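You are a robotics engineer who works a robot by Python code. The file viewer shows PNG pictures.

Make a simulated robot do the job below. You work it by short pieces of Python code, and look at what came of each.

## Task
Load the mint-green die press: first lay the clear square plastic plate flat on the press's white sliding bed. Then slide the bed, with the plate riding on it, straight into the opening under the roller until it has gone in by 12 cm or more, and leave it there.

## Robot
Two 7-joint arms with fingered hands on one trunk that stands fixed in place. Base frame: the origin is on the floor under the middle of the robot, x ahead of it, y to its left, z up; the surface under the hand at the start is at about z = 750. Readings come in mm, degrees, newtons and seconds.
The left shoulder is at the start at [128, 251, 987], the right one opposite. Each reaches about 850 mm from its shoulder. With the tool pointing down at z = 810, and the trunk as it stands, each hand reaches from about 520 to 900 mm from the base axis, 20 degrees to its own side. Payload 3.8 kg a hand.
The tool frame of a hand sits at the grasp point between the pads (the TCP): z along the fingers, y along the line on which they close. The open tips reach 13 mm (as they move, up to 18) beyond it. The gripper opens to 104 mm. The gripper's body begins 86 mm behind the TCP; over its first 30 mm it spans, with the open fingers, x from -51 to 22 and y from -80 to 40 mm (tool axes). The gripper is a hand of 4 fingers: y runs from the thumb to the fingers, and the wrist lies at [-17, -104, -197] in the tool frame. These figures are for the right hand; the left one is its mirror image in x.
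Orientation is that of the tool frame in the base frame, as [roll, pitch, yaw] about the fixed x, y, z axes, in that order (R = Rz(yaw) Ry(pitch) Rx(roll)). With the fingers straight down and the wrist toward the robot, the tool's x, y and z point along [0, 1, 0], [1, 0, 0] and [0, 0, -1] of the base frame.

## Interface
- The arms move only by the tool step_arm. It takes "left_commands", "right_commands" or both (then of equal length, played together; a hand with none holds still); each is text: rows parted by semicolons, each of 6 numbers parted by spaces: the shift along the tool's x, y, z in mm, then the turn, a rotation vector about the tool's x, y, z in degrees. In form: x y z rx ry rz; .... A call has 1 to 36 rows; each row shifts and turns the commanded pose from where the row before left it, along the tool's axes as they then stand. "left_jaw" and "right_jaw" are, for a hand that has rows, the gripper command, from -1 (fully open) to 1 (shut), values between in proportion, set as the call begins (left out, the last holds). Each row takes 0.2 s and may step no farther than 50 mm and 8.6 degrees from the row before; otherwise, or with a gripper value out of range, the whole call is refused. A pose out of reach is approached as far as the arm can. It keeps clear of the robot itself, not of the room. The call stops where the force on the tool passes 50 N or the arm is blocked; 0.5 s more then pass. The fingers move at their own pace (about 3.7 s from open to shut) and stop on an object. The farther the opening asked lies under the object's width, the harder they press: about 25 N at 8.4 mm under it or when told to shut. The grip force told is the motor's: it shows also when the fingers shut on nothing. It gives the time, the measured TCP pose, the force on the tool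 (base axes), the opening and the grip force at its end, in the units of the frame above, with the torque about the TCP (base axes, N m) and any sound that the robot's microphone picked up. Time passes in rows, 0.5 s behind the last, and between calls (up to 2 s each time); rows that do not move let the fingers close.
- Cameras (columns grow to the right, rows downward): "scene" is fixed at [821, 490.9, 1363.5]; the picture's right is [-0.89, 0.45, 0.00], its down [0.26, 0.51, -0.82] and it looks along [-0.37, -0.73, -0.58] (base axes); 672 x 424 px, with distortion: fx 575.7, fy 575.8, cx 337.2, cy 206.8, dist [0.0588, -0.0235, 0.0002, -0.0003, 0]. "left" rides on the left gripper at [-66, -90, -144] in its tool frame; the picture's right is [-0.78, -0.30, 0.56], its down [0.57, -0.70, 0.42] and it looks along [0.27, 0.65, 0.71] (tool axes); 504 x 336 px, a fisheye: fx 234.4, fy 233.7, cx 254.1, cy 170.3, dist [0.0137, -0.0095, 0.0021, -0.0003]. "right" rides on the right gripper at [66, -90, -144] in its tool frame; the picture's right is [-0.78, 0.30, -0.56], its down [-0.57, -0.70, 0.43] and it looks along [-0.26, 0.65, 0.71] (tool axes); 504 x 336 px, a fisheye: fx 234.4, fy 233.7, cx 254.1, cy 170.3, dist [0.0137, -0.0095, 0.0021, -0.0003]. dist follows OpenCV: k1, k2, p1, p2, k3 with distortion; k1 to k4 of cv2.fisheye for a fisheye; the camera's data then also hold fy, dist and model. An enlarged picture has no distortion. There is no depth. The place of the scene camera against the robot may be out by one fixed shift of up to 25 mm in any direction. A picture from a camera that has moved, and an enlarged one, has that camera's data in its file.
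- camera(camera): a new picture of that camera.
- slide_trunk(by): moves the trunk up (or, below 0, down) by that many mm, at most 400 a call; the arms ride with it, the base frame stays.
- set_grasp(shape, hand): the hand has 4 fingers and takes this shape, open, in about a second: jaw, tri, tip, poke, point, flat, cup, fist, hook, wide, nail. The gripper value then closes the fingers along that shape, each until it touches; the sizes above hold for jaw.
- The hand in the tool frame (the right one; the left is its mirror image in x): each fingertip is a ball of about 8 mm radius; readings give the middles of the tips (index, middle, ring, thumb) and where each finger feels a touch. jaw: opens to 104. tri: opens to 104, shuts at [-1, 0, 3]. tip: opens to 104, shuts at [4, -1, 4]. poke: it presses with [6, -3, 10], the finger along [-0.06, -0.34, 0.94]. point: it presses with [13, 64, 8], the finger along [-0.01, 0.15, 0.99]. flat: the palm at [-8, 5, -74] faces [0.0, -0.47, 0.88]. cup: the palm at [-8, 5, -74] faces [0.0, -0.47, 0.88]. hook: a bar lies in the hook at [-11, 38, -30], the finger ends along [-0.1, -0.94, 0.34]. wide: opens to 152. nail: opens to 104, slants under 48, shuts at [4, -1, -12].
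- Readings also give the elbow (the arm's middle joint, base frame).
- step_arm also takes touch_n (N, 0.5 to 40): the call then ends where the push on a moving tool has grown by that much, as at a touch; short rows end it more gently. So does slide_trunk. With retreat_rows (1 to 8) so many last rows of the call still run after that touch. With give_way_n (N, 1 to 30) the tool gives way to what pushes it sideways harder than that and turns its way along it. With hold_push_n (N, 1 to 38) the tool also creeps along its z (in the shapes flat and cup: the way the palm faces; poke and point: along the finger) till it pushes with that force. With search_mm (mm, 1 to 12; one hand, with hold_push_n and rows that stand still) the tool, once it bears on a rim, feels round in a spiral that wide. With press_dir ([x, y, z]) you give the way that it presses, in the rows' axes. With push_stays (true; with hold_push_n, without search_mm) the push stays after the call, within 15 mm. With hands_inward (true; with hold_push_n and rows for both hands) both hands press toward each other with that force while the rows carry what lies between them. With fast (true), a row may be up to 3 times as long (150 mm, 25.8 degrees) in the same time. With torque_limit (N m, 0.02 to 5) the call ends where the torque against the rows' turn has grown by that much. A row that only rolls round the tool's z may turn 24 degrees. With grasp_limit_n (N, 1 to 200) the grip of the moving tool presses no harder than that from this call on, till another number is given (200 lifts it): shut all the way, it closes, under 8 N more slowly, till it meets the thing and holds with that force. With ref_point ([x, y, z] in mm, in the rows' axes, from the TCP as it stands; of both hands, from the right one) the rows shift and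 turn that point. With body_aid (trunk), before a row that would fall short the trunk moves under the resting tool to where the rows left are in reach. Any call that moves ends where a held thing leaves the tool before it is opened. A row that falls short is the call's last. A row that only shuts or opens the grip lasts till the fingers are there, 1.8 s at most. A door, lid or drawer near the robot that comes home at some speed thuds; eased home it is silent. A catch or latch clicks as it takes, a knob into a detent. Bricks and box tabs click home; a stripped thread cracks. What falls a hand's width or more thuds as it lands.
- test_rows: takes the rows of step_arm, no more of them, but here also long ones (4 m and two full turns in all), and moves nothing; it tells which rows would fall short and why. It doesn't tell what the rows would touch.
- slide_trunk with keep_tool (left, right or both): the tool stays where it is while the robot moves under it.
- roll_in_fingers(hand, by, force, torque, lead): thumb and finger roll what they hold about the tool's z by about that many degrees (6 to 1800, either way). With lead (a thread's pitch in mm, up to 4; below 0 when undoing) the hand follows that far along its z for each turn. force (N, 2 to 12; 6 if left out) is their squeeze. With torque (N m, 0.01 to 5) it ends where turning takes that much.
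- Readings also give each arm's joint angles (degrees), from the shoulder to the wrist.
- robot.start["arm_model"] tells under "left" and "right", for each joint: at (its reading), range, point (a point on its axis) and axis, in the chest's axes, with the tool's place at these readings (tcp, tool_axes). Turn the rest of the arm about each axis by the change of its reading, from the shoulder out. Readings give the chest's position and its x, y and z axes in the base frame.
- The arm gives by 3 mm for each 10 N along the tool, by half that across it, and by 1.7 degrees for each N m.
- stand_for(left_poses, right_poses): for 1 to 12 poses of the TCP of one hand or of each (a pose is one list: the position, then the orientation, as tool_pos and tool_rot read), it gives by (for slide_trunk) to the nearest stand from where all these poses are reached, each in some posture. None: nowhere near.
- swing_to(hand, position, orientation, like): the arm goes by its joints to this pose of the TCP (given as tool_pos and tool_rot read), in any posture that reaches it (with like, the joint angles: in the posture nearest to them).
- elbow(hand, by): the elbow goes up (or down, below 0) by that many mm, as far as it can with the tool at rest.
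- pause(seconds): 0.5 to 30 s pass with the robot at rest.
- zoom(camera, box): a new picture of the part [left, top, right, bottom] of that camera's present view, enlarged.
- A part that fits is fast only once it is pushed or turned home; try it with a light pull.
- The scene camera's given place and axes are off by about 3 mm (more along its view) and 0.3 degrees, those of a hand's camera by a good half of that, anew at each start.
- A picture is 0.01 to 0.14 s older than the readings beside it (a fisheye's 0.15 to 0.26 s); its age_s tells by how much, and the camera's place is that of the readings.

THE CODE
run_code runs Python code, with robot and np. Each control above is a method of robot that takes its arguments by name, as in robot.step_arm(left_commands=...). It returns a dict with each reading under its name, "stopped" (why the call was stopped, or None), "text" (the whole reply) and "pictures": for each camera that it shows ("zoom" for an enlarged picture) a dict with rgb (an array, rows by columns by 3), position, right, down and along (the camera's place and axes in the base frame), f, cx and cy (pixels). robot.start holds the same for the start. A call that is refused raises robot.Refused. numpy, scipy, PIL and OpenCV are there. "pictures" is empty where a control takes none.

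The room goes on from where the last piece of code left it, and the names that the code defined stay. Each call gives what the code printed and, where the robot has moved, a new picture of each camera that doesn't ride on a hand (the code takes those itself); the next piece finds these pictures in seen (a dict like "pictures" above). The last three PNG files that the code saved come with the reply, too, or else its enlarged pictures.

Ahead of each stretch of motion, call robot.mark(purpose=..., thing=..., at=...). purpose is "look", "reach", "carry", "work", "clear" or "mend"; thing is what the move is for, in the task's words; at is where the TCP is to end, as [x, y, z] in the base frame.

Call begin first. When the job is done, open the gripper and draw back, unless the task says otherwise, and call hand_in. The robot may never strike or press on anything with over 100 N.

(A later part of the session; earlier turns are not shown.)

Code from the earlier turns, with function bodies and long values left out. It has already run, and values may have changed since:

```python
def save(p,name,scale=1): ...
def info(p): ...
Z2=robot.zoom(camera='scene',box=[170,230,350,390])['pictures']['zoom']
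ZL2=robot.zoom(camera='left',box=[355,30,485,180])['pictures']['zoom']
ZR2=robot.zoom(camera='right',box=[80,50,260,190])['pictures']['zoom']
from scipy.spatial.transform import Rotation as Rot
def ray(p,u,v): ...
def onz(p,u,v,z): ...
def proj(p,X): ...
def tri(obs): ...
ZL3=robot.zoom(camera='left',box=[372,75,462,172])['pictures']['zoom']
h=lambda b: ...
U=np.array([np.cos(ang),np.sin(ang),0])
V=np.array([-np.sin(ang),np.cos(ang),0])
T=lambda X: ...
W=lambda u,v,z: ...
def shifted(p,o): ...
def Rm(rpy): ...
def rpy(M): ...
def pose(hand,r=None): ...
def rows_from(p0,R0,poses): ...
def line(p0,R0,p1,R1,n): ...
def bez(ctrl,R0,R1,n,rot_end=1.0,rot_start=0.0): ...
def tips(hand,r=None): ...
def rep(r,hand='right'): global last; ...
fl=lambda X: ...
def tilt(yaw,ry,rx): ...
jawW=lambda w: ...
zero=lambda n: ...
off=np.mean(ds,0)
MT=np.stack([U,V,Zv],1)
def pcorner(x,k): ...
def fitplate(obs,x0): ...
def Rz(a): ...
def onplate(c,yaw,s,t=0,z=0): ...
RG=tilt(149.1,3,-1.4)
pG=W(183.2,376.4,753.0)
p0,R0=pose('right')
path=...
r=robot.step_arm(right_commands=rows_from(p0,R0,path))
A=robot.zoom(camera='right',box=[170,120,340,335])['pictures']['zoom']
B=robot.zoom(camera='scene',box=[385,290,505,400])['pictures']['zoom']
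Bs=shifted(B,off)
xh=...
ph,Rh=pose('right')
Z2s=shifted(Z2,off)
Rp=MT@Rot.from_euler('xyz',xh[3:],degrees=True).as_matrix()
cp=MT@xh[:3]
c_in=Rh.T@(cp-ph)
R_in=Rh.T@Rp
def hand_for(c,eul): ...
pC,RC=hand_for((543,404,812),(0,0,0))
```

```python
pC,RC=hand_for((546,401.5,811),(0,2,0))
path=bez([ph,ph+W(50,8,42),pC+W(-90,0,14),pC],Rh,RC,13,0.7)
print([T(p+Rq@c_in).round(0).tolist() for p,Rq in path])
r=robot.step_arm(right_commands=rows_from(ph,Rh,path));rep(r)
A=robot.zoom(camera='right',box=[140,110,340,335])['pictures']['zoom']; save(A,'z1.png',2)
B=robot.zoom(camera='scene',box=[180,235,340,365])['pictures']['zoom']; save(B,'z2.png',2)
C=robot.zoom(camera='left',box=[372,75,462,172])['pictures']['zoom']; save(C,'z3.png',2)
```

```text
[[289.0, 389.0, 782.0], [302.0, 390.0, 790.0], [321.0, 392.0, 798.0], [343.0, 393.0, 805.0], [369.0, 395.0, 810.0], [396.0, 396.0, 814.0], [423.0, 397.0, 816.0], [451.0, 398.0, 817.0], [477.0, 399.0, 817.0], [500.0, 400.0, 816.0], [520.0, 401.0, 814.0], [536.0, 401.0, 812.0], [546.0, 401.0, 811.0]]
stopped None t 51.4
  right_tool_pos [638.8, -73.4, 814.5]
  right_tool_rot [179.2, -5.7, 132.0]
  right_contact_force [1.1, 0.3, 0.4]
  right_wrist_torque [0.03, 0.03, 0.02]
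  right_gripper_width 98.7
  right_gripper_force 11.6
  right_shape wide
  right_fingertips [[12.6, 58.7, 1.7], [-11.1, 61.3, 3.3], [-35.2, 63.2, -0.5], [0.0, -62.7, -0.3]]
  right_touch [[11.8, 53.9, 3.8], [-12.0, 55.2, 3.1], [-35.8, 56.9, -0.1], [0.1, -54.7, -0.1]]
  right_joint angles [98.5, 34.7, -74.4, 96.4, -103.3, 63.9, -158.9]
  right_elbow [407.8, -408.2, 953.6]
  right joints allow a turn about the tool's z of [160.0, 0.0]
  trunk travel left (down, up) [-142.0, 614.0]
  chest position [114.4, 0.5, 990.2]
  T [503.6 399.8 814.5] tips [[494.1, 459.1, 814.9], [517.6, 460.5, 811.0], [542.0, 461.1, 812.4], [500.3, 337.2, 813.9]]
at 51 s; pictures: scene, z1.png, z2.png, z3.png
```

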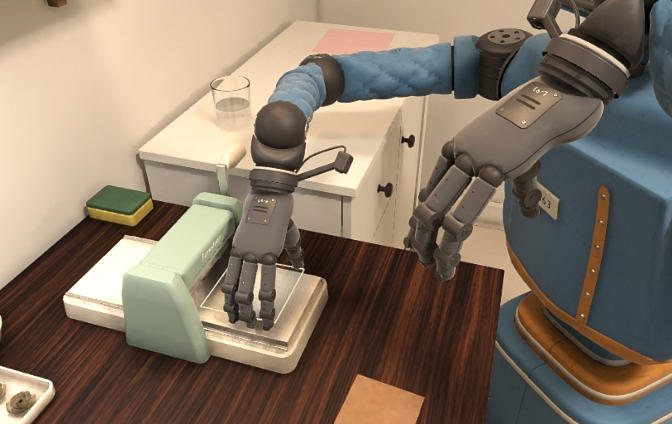

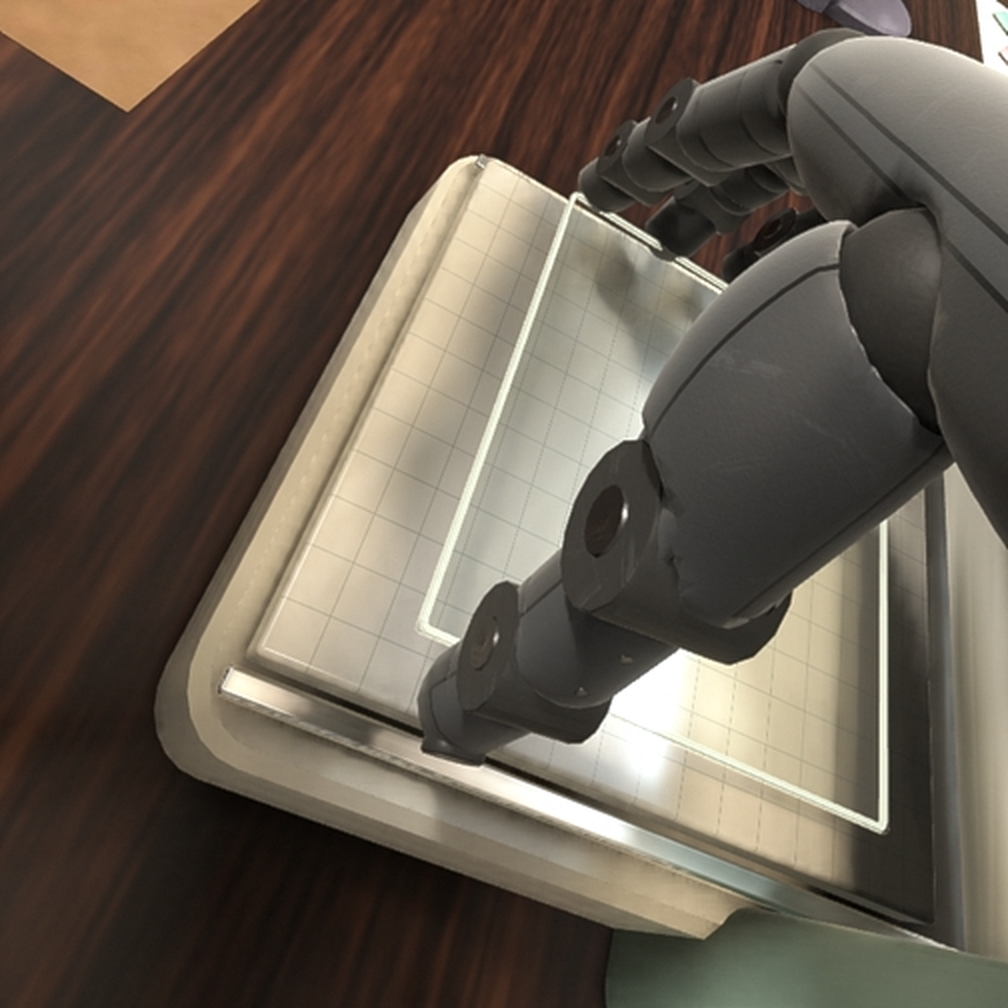

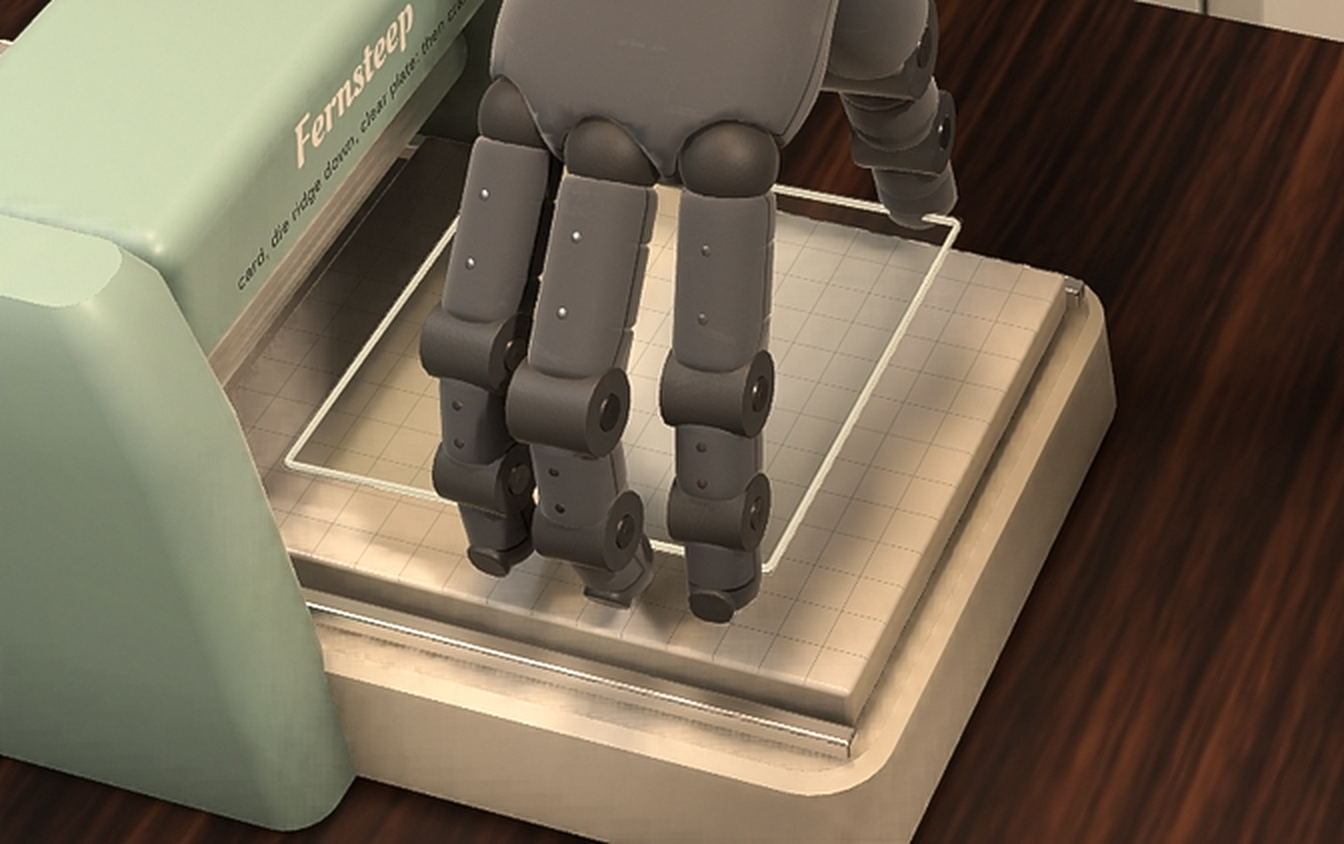

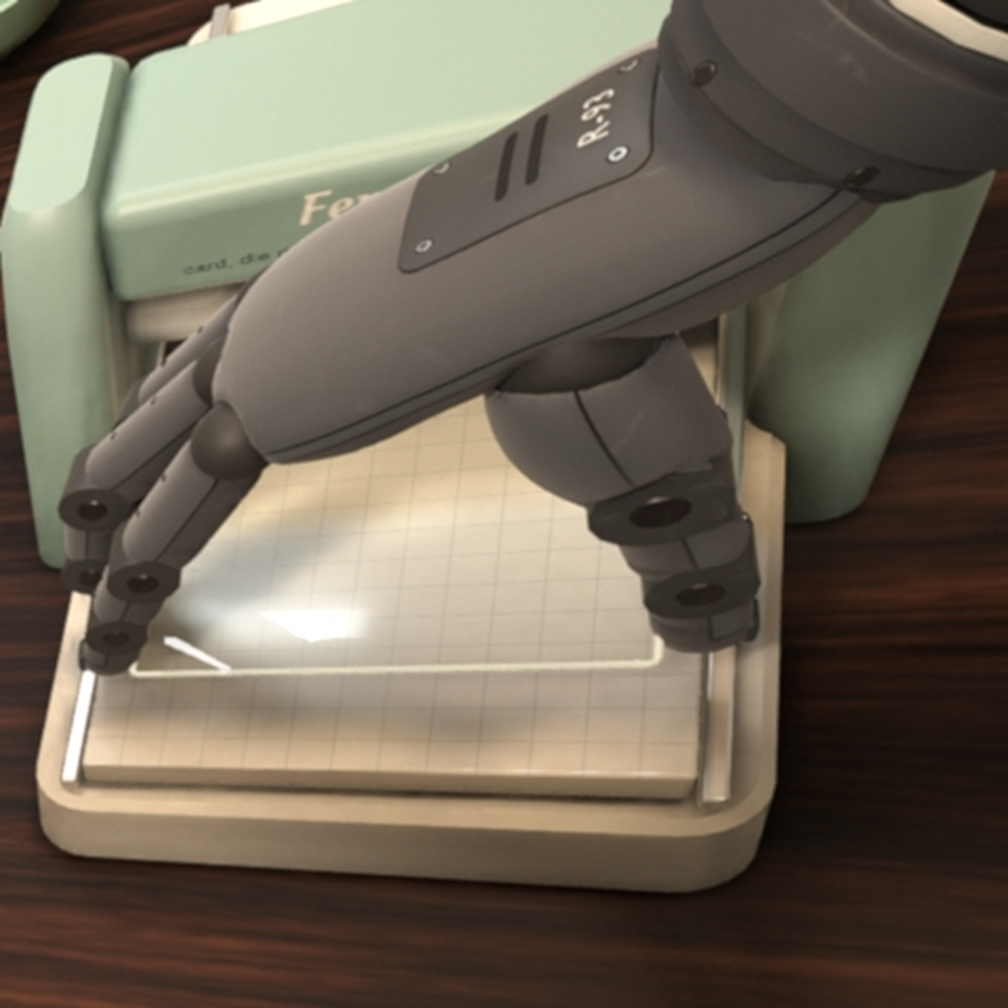

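```python
Bs=shifted(B,off)
xh=fitplate([(A,'NL',h((575,196))),(A,'NR',h((424,628))),(A,'FR',h((882,828))),(Bs,'NR',h((956,222))),(Bs,'FL',h((289,463))),(Bs,'NL',h((768,568)))],[546,401,811,0,0,0])
for n,o in dict(bedNL=[(A,*h((490,159))),(Bs,*h((851,695)))],bedNR=[(A,*h((256,652))),(Bs,*h((1066,274)))],bedFR=[(A,*h((931,922))),(Bs,*h((410,146)))]).items():
    X,e=tri(o);print(n,T(X),e)
```

```text
plate [545.24 402.79 808.71  -0.46   1.89   0.36] rms 0.3758284815520111 {'NL': [490.7, 456.6, 810.1], 'NR': [491.4, 348.3, 810.9], 'FR': [599.8, 348.9, 807.4], 'FL': [599.1, 457.3, 806.5]}
bedNL [468.66 469.07 793.57] [0.2, 0.2]
bedNR [469.41 338.13 792.36] [0.5, 0.5]
bedFR [634.53 339.09 787.76] [0.2, 0.2]
at 51 s; pictures: none, as the robot has not moved
```

```python
ph,Rh=pose('right')
Rp=MT@Rot.from_euler('xyz',xh[3:],degrees=True).as_matrix();cp=MT@xh[:3]
c_in=Rh.T@(cp-ph);R_in=Rh.T@Rp
pC,RC=hand_for((546.5,403.4,801),(0,5,0.3))
path=line(ph,Rh,pC,RC,3)+line(pC,RC,pC+W(0,0,-8),RC,6)
rows=rows_from(ph,Rh,path);t=robot.test_rows(right_commands=rows);print(t['text'])
if 'every row' in t['text']:
    r=robot.step_arm(right_commands=rows,touch_n=1.8);rep(r)
    A=robot.zoom(camera='right',box=[140,110,340,335])['pictures']['zoom']; save(A,'z1.png',2)
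    B=robot.zoom(camera='scene',box=[180,235,340,365])['pictures']['zoom']; save(B,'z2.png',2)
```

```text
every row is in reach
right fingertips at the last pose, as now bent (base frame): [[676.0, -27.0, 801.0], [693.0, -42.0, 797.0], [710.0, -59.0, 797.0], [594.0, -116.0, 799.0]]
stopped stopped in row 6 (right hand): the force on the tool changed by as much as was asked; the commanded pose now lies on the row's line, as far along as the tool got t 53.2
  right_tool_pos [640.1, -75.5, 807.5]
  right_tool_rot [178.8, -8.9, 132.1]
  right_contact_force [0.5, 0.5, 1.2]
  right_wrist_torque [0.04, -0.11, 0.04]
  right_gripper_width 107.3
  right_gripper_force 12.2
  right_shape wide
  right_fingertips [[12.6, 58.7, 1.7], [-11.1, 61.3, 3.3], [-35.4, 62.1, -0.8], [0.0, -62.7, -0.3]]
  right_touch [[12.1, 52.4, 3.2], [-13.6, 59.2, 5.8], [-35.2, 55.4, -0.3], [0.2, -55.4, 0.6]]
  right_joint angles [96.7, 35.3, -73.4, 94.9, -100.8, 62.1, -160.9]
  right_elbow [406.1, -414.9, 944.7]
  right joints allow a turn about the tool's z of [160.0, 0.0]
  trunk travel left (down, up) [-142.0, 614.0]
  chest position [114.3, 0.6, 990.2]
  stopped in row 6 (right hand) the force on the tool changed by as much as was asked; the commanded pose now lies on the row's line, as far along as the tool got
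  T [506.01 399.23 807.5 ] tips [[496.5, 458.5, 809.0], [519.8, 460.0, 803.8], [544.4, 459.4, 804.1], [502.7, 336.6, 806.5]]
at 53 s; pictures: scene, z1.png, z2.png
```

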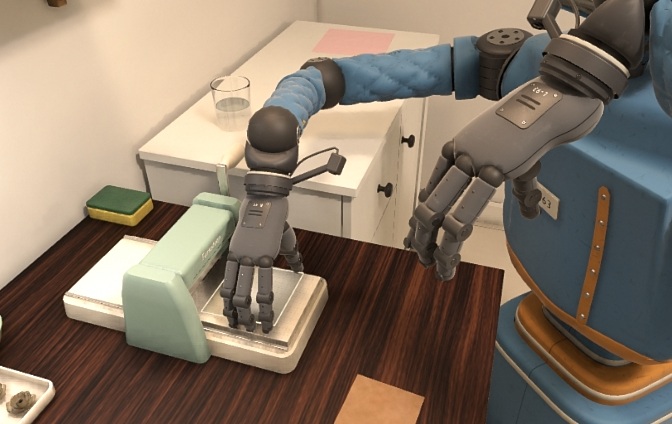

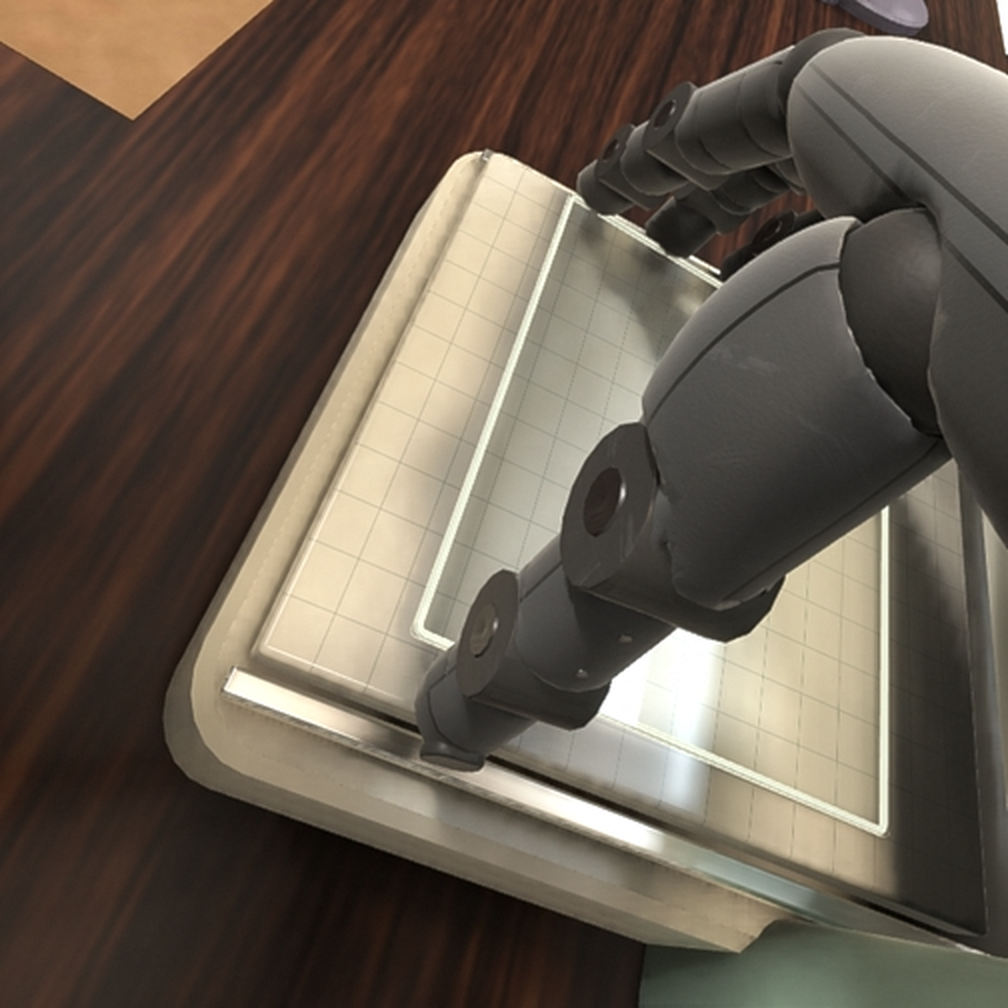

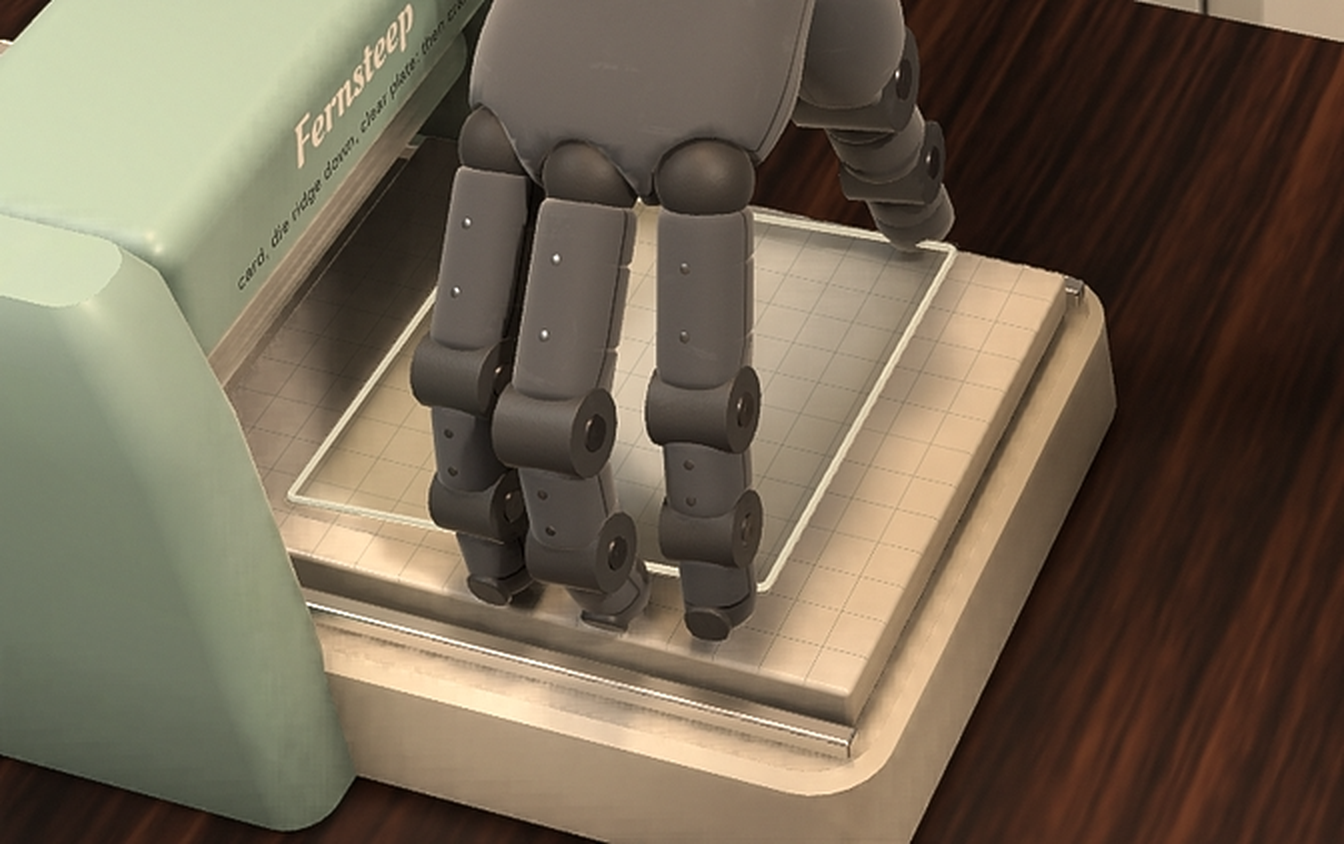

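```python
p0,R0=pose('right')
robot.mark(purpose='clear',thing='clear square plastic plate',at=fl(p0+W(-30,0,45)))
path=[(p0,R0)]*3+bez([p0,p0+W(0,0,30),p0+W(-30,0,45)],R0,tilt(128,2,0),5,1,0.3)
r=robot.step_arm(right_commands=rows_from(p0,R0,path),right_jaw=jawW(122));rep(r)
A=robot.zoom(camera='right',box=[140,110,340,335])['pictures']['zoom']; save(A,'z1.png',2)
B=robot.zoom(camera='scene',box=[180,235,340,365])['pictures']['zoom']; save(B,'z2.png',2)
p0,R0=pose('right')
tipP=np.array([13,63,0.])
def Rv(a): return Rot.from_rotvec(V*np.radians(a)).as_matrix()
def Ru(a): return Rot.from_rotvec(U*np.radians(a)).as_matrix()
for yaw in (45,55,65,75):
  for tl in (10,20,30):
    for ro in (0,15):
        RP=Ru(ro)@Rv(-tl)@Rm([180,0,yaw])
        way=[(W(u,402,z)-RP@tipP,RP) for u,z in [(445,830),(450,793),(530,793),(606,793),(520,830)]]
        t=robot.test_rows(right_commands=rows_from(p0,R0,way));print(yaw,tl,ro,T(RP[:,2]),t['text'].split('\n')[0][:130])
```

```text
stopped None t 56.0
  right_tool_pos [618.5, -52.9, 852.4]
  right_tool_rot [179.9, -1.9, 127.7]
  right_contact_force [-0.3, -0.1, -0.1]
  right_wrist_torque [-0.02, -0.02, 0.0]
  right_gripper_width 124.7
  right_gripper_force 0.1
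  right_shape wide
  right_fingertips [[12.4, 68.1, -4.0], [-11.4, 69.3, -2.4], [-35.2, 68.4, -4.9], [-0.4, -70.2, -4.3]]
  right_joint angles [104.1, 31.8, -75.1, 101.7, -108.0, 71.0, -146.6]
  right_elbow [418.6, -397.9, 984.0]
  right joints allow a turn about the tool's z of [160.0, -10.0]
  trunk travel left (down, up) [-142.0, 614.0]
  chest position [114.3, 0.7, 990.2]
  T [474.75 399.94 852.4 ] tips [[471.2, 469.0, 856.9], [494.9, 467.2, 854.5], [518.5, 463.3, 856.2], [466.4, 330.2, 856.6]]
45 10 0 [ 0.17 -0.   -0.98] every row is in reach
45 10 15 [ 0.17  0.25 -0.95] every row is in reach
45 20 0 [ 0.34 -0.   -0.94] every row is in reach
45 20 15 [ 0.34  0.24 -0.91] every row is in reach
45 30 0 [ 0.5   0.   -0.87] every row is in reach
45 30 15 [ 0.5   0.22 -0.84] every row is in reach
55 10 0 [ 0.17  0.   -0.98] every row is in reach
55 10 15 [ 0.17  0.25 -0.95] every row is in reach
55 20 0 [ 0.34  0.   -0.94] every row is in reach
55 20 15 [ 0.34  0.24 -0.91] every row is in reach
55 30 0 [ 0.5   0.   -0.87] every row is in reach
55 30 15 [ 0.5   0.22 -0.84] every row is in reach
65 10 0 [ 0.17  0.   -0.98] every row is in reach
65 10 15 [ 0.17  0.25 -0.95] every row is in reach
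65 20 0 [ 0.34  0.   -0.94] every row is in reach
65 20 15 [ 0.34  0.24 -0.91] every row is in reach
65 30 0 [ 0.5   0.   -0.87] every row is in reach
65 30 15 [ 0.5   0.22 -0.84] every row is in reach
75 10 0 [ 0.17  0.   -0.98] every row is in reach
75 10 15 [ 0.17  0.25 -0.95] every row is in reach
75 20 0 [ 0.34  0.   -0.94] every row is in reach
75 20 15 [ 0.34  0.24 -0.91] every row is in reach
75 30 0 [ 0.5   0.   -0.87] every row is in reach
75 30 15 [ 0.5   0.22 -0.84] every row is in reach
at 56 s; pictures: scene, z1.png, z2.png
```

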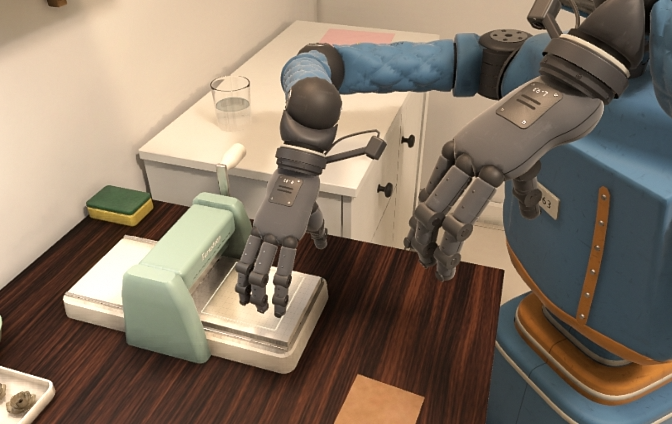

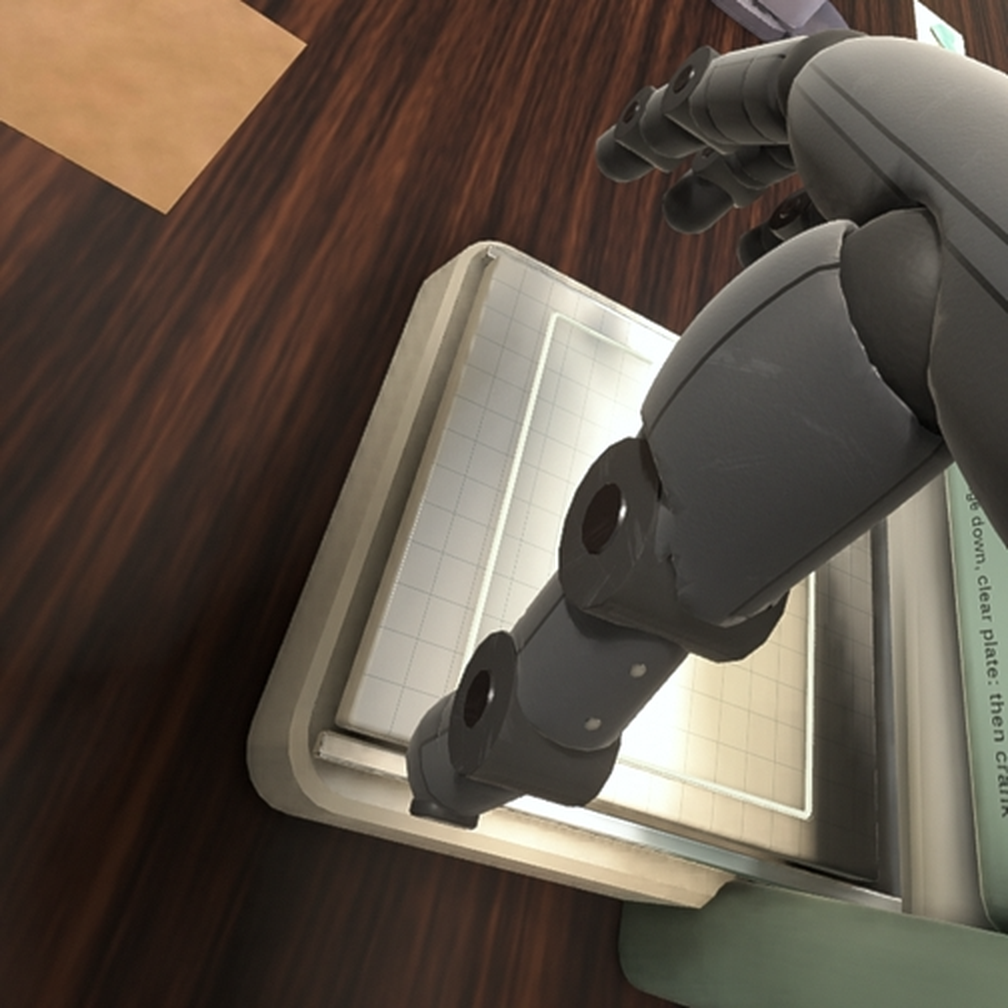

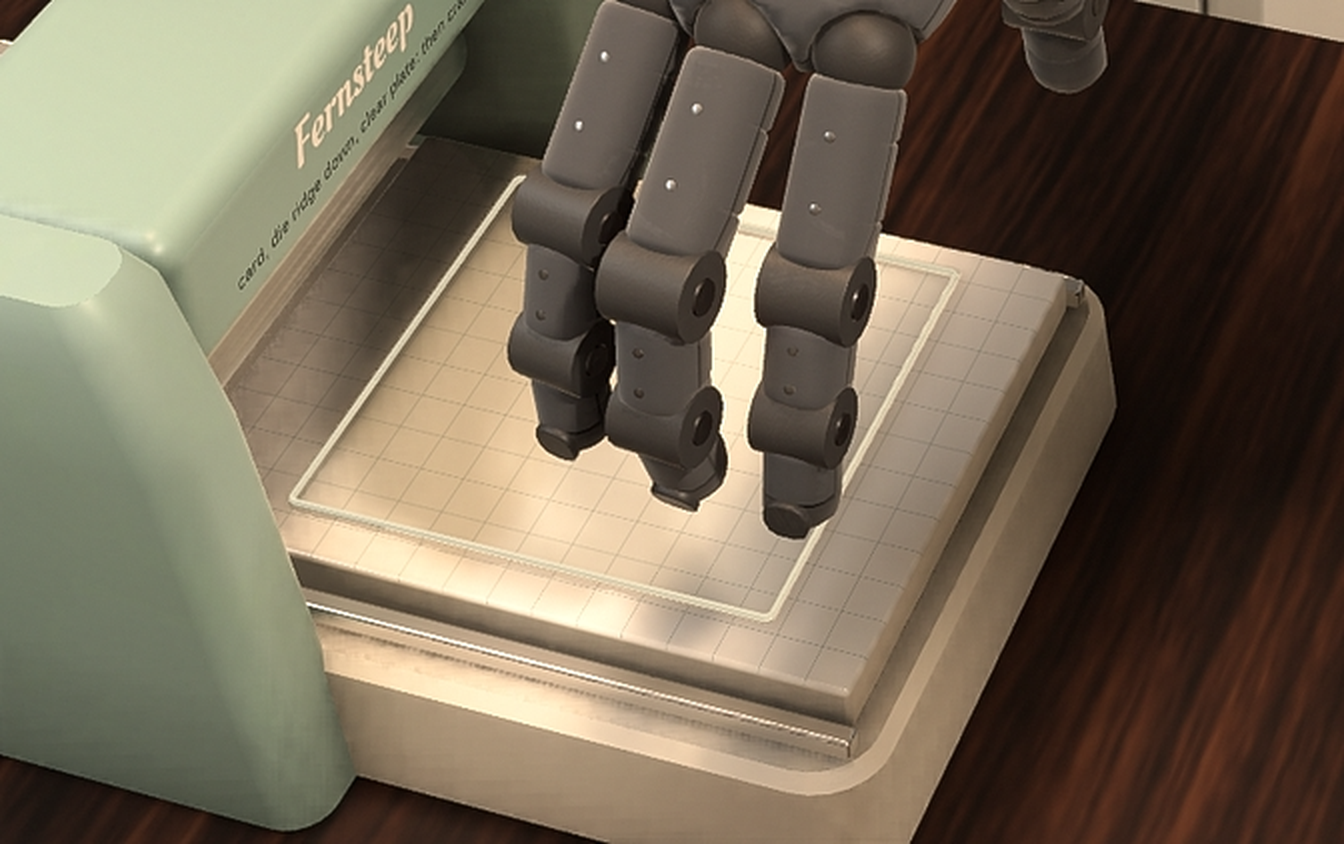

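```python
Bs=shifted(B,off);Bbed0=Bs
xb=fitplate([(A,'NL',h((555,316))),(A,'FR',h((808,815))),(Bs,'NR',h((957,273))),(Bs,'FL',h((293,499))),(Bs,'NL',h((769,618))),(Bs,'FR',h((520,178)))],[546,401,795,0,0,0])
RP=Rv(-8)@Rm([180,0,58])
robot.mark(purpose='reach',thing="press's white sliding bed",at=fl(W(449,401,795)-RP@tipP))
r=robot.set_grasp(shape='point',hand='right');rep(r)
for t in r['right_fingertips']: print(T(RP@(np.array(t)-tipP)))
C=robot.zoom(camera='left',box=[372,95,504,215])['pictures']['zoom']; save(C,'z3.png',2)
B=robot.zoom(camera='scene',box=[200,180,360,330])['pictures']['zoom']; save(B,'z2.png',2)
```

```text
plate [546.21 402.75 795.77  -0.32  -0.04   0.14] rms 0.746537705194621 {'NL': [491.9, 456.8, 795.4], 'NR': [492.1, 348.4, 796.0], 'FR': [600.5, 348.7, 796.1], 'FL': [600.3, 457.1, 795.5]}
stopped None t 57.6
  right_tool_pos [618.6, -53.2, 852.2]
  right_tool_rot [179.9, -2.0, 127.7]
  right_contact_force [-0.6, 0.7, -0.4]
  right_wrist_torque [-0.01, -0.02, 0.01]
  right_gripper_width 0.0
  right_gripper_force 0.0
  right_shape point
  right_fingertips [[13.1, 67.0, -0.9], [-10.7, -8.3, -49.8], [-29.6, -10.0, -57.7], [20.9, 32.4, -27.1]]
  right_joint angles [104.1, 31.9, -75.1, 101.7, -107.9, 70.9, -146.7]
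  right_elbow [418.6, -397.9, 984.0]
  trunk travel left (down, up) [-142.0, 614.0]
  chest position [114.3, 0.6, 990.2]
  T [475.03 399.8  852.2 ] tips [[470.6, 467.9, 853.7], [486.3, 389.9, 901.6], [505.1, 385.8, 908.8], [459.4, 434.4, 880.1]]
[3.71 1.   1.43]
[-70.45 -39.13  40.39]
[-68.98 -57.93  48.57]
[-35.06   0.81  22.44]
at 58 s; pictures: scene, z3.png, z2.png
```

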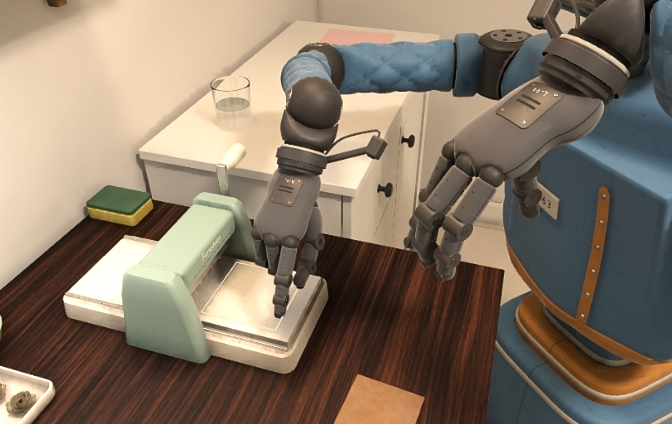

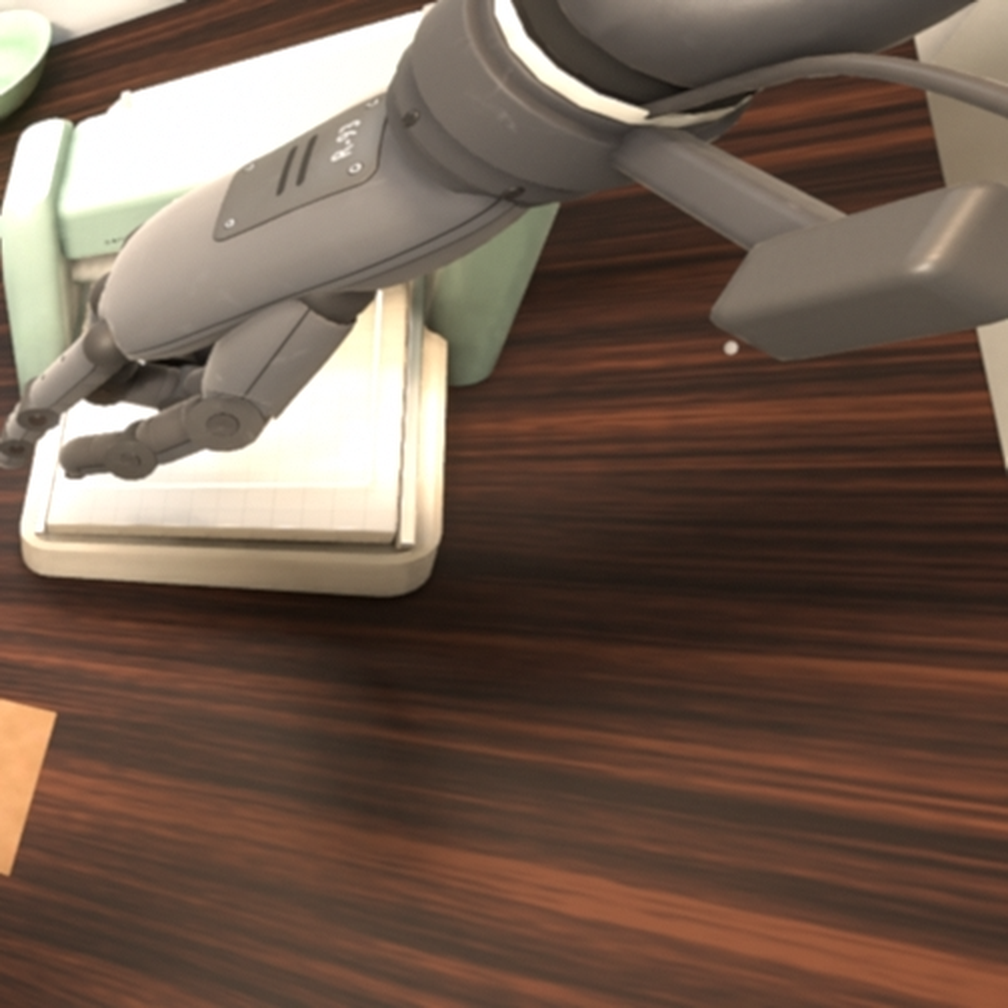

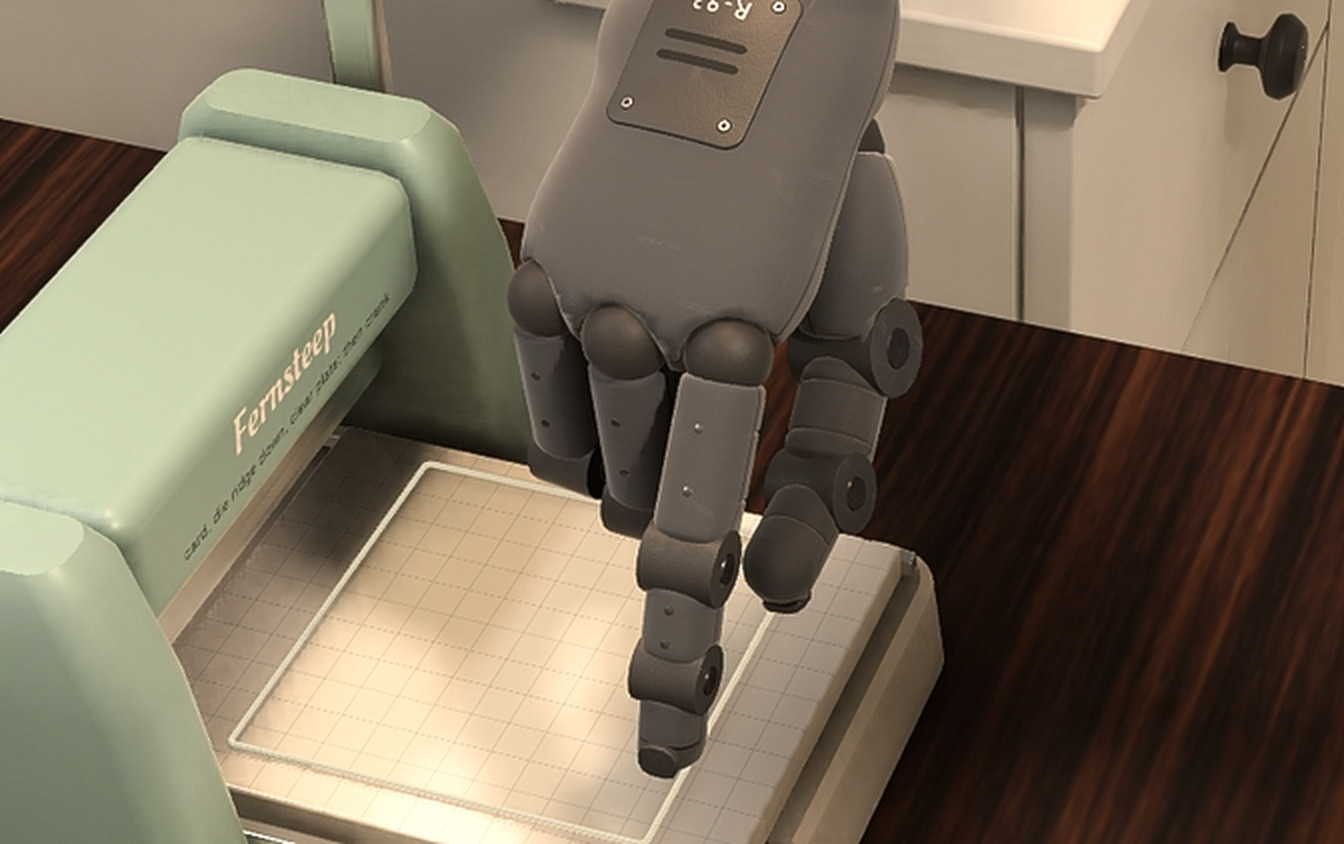

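```python
tipP=np.array([13,65.5,-0.5])
RP=Rv(-13)@Rm([180,0,60])
p0,R0=pose('right');t0=p0+R0@tipP
def tippath(ctrl,R0,R1,n,**k): return [(p-Rq@tipP,Rq) for p,Rq in bez(ctrl,R0,R1,n,**k)]
path=tippath([t0,W(450,430,855),W(436,401,815),W(450,401,795)],R0,RP,12,rot_end=0.97)
rows=rows_from(p0,R0,path)
t=robot.test_rows(right_commands=rows_from(p0,R0,path+[(W(530,401,795)-RP@tipP,RP),(W(606,401,795)-RP@tipP,RP)]));print(t['text'])
if 'every row' in t['text']:
    robot.mark(purpose='reach',thing="press's white sliding bed",at=fl(path[-1][0]))
    r=robot.step_arm(right_commands=rows);rep(r)
    A=robot.zoom(camera='right',box=[200,90,380,260])['pictures']['zoom']; save(A,'z1.png',2)
    B=robot.zoom(camera='scene',box=[270,270,380,360])['pictures']['zoom']; save(B,'z2.png',2)
```

```text
every row is in reach
right fingertips at the last pose, as now bent (base frame): [[714.0, -147.0, 796.0], [630.0, -123.0, 829.0], [618.0, -137.0, 838.0], [684.0, -119.0, 812.0]]
stopped None t 61.1
  right_tool_pos [540.6, -14.9, 783.4]
  right_tool_rot [167.4, 3.4, 59.8]
  right_contact_force [-0.3, 0.8, -0.5]
  right_wrist_torque [-0.03, 0.02, -0.02]
  right_gripper_width 0.0
  right_gripper_force 0.1
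  right_shape point
  right_fingertips [[12.7, 63.8, -0.3], [-11.0, -6.7, -56.2], [-29.1, -10.5, -61.0], [18.4, 29.9, -25.5]]
  right_joint angles [116.4, 2.2, -104.1, 108.1, -118.9, 111.3, -49.0]
  right_elbow [446.9, -232.9, 1034.0]
  right joints allow a turn about the tool's z of [250.0, -100.0]
  trunk travel left (down, up) [-142.0, 614.0]
  chest position [113.1, 1.2, 991.6]
  T [392.8  371.73 783.4 ] tips [[449.5, 400.7, 796.8], [376.6, 359.4, 837.3], [376.6, 340.9, 842.3], [410.5, 397.3, 813.7]]
at 61 s; pictures: scene, z1.png, z2.png
```

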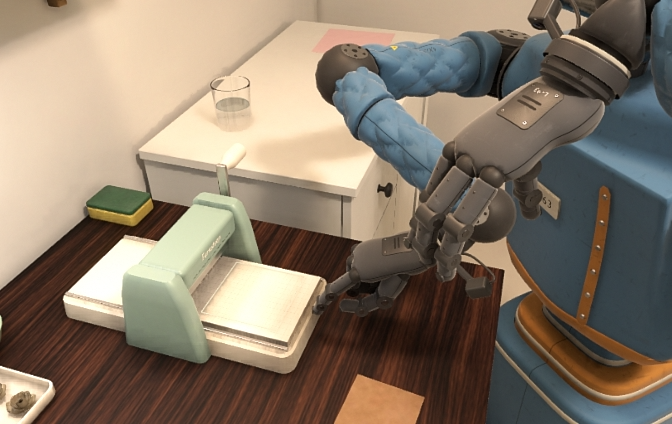

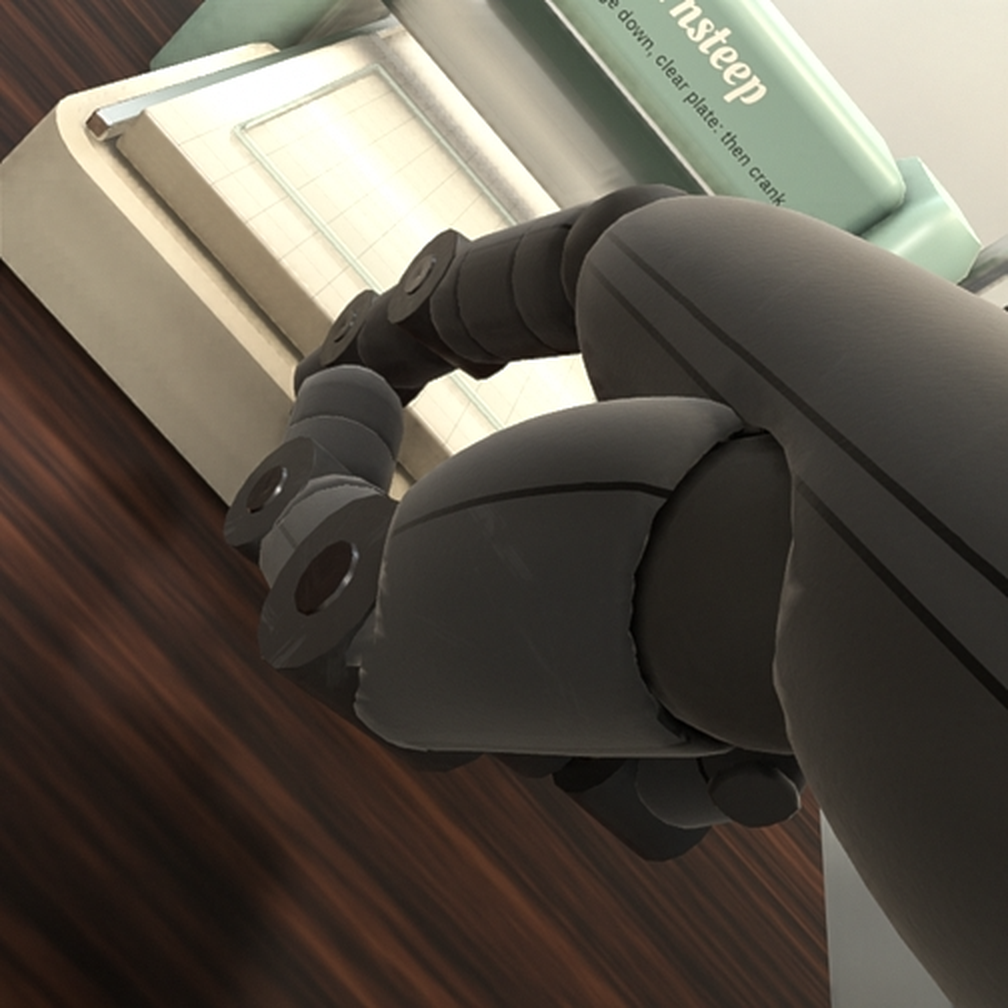

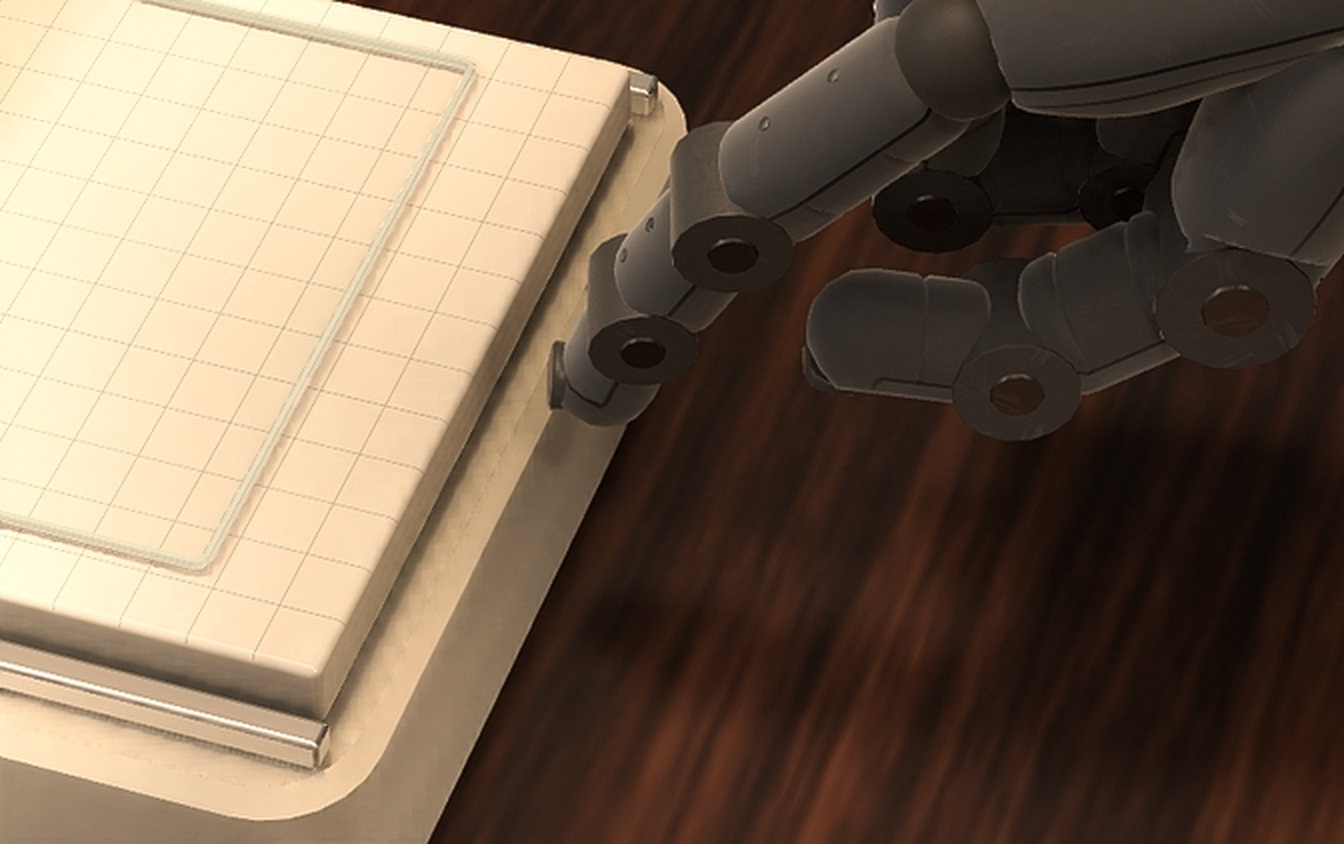

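```python
C=robot.zoom(camera='right',box=[250,70,320,135])['pictures']['zoom']; save(C,'z1.png',2)
print('hub',T(tri([(ZR2,*h((775,742))),(ZL2,*h((662,665)))])[0]))
for p,q in [(ZL3,h((440,297))),(A,h((480,132)))]:
    o,d=ray(p,*q);o=T(o);d=T(d);n=np.array([-d[2],d[0]]);n/=np.linalg.norm(n)
    print(o,d,[(zc,round(float(n@(np.array([637,zc])-o[[0,2]])),1)) for zc in (820,825,830,835,840)])
```

```text
hub [638.43 290.24 853.63]
[ 240.06  388.98 1199.6 ] [ 0.7   0.01 -0.72] [(820, 20.1), (825, 23.6), (830, 27.0), (835, 30.5), (840, 34.0)]
[259.58 412.46 899.4 ] [ 0.97  0.02 -0.25] [(820, 19.1), (825, 24.0), (830, 28.8), (835, 33.6), (840, 38.5)]
at 61 s; pictures: z1.png
```

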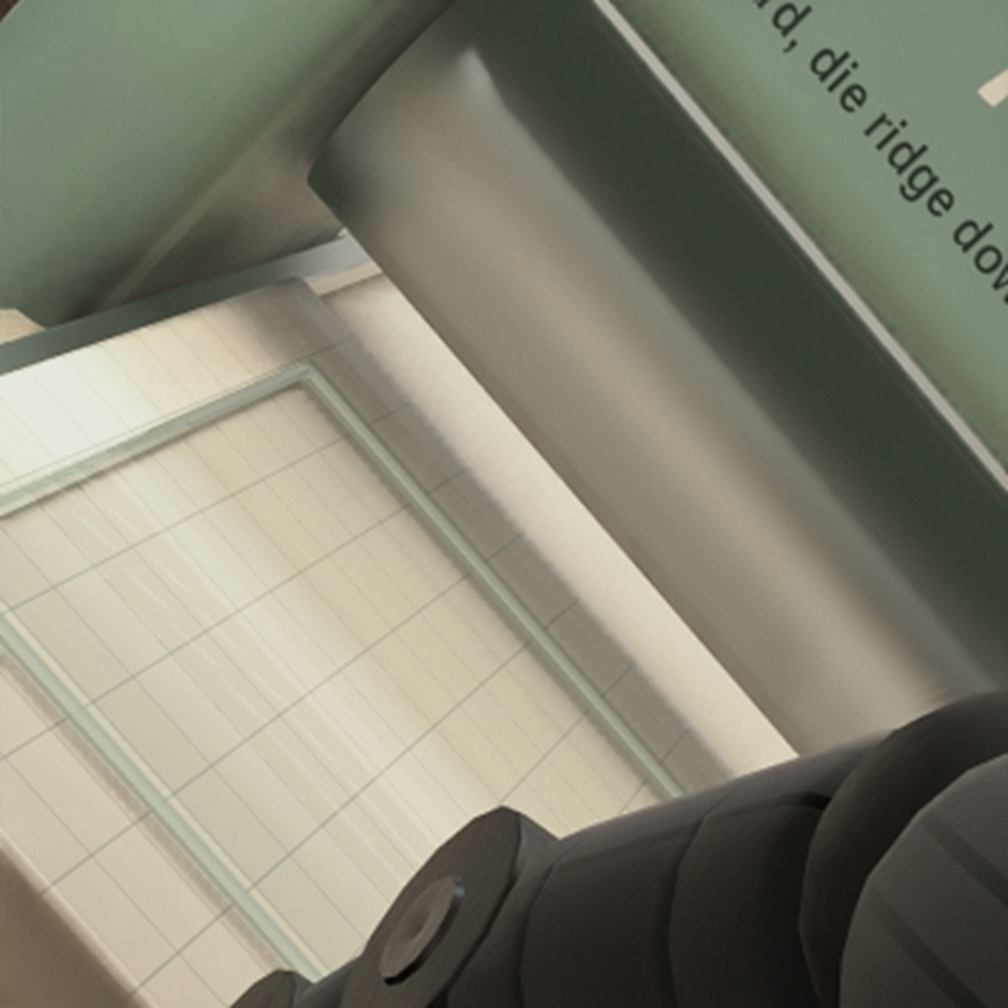

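```python
p0,R0=pose('right')
pa=p0+W(5,0.3,-3.0);pb=p0+W(149,0.3,-3.0)
path=[(pa,R0)]+line(pa,R0,pb,R0,29)
robot.mark(purpose='work',thing="press's white sliding bed",at=fl(pb))
r=robot.step_arm(right_commands=rows_from(p0,R0,path),touch_n=12);rep(r)
A=robot.zoom(camera='right',box=[200,60,400,260])['pictures']['zoom']; save(A,'z1.png',2)
B=robot.zoom(camera='scene',box=[50,200,340,380])['pictures']['zoom']; save(B,'z2.png',2)
```

```text
stopped stopped in row 7 (right hand): the force on the tool changed by as much as was asked; the commanded pose now lies on the row's line, as far along as the tool got t 63.0
  right_tool_pos [551.2, -25.5, 779.6]
  right_tool_rot [167.4, 3.5, 60.6]
  right_contact_force [-6.3, 4.4, -0.6]
  right_wrist_torque [0.02, 0.04, 0.11]
  right_gripper_width 96.0
  right_gripper_force 0.1
  right_shape point
  right_fingertips [[11.8, 57.9, 1.5], [-11.0, -6.7, -56.2], [-29.1, -10.5, -61.0], [18.4, 29.9, -25.5]]
  right_touch [[7.9, 63.9, 8.0], None, None, None]
  right_joint angles [122.3, 2.7, -110.4, 108.4, -115.5, 103.2, -47.8]
  right_elbow [442.0, -235.8, 1064.8]
  right joints allow a turn about the tool's z of [250.0, -100.0]
  trunk travel left (down, up) [-143.0, 613.0]
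  chest position [112.6, 1.6, 991.9]
  stopped in row 7 (right hand) the force on the tool changed by as much as was asked; the commanded pose now lies on the row's line, as far along as the tool got
  T [407.79 371.73 779.6 ] tips [[459.2, 399.0, 790.0], [391.8, 359.2, 833.6], [392.0, 340.8, 838.5], [425.1, 397.6, 809.8]]
at 63 s; pictures: scene, z1.png, z2.png
```

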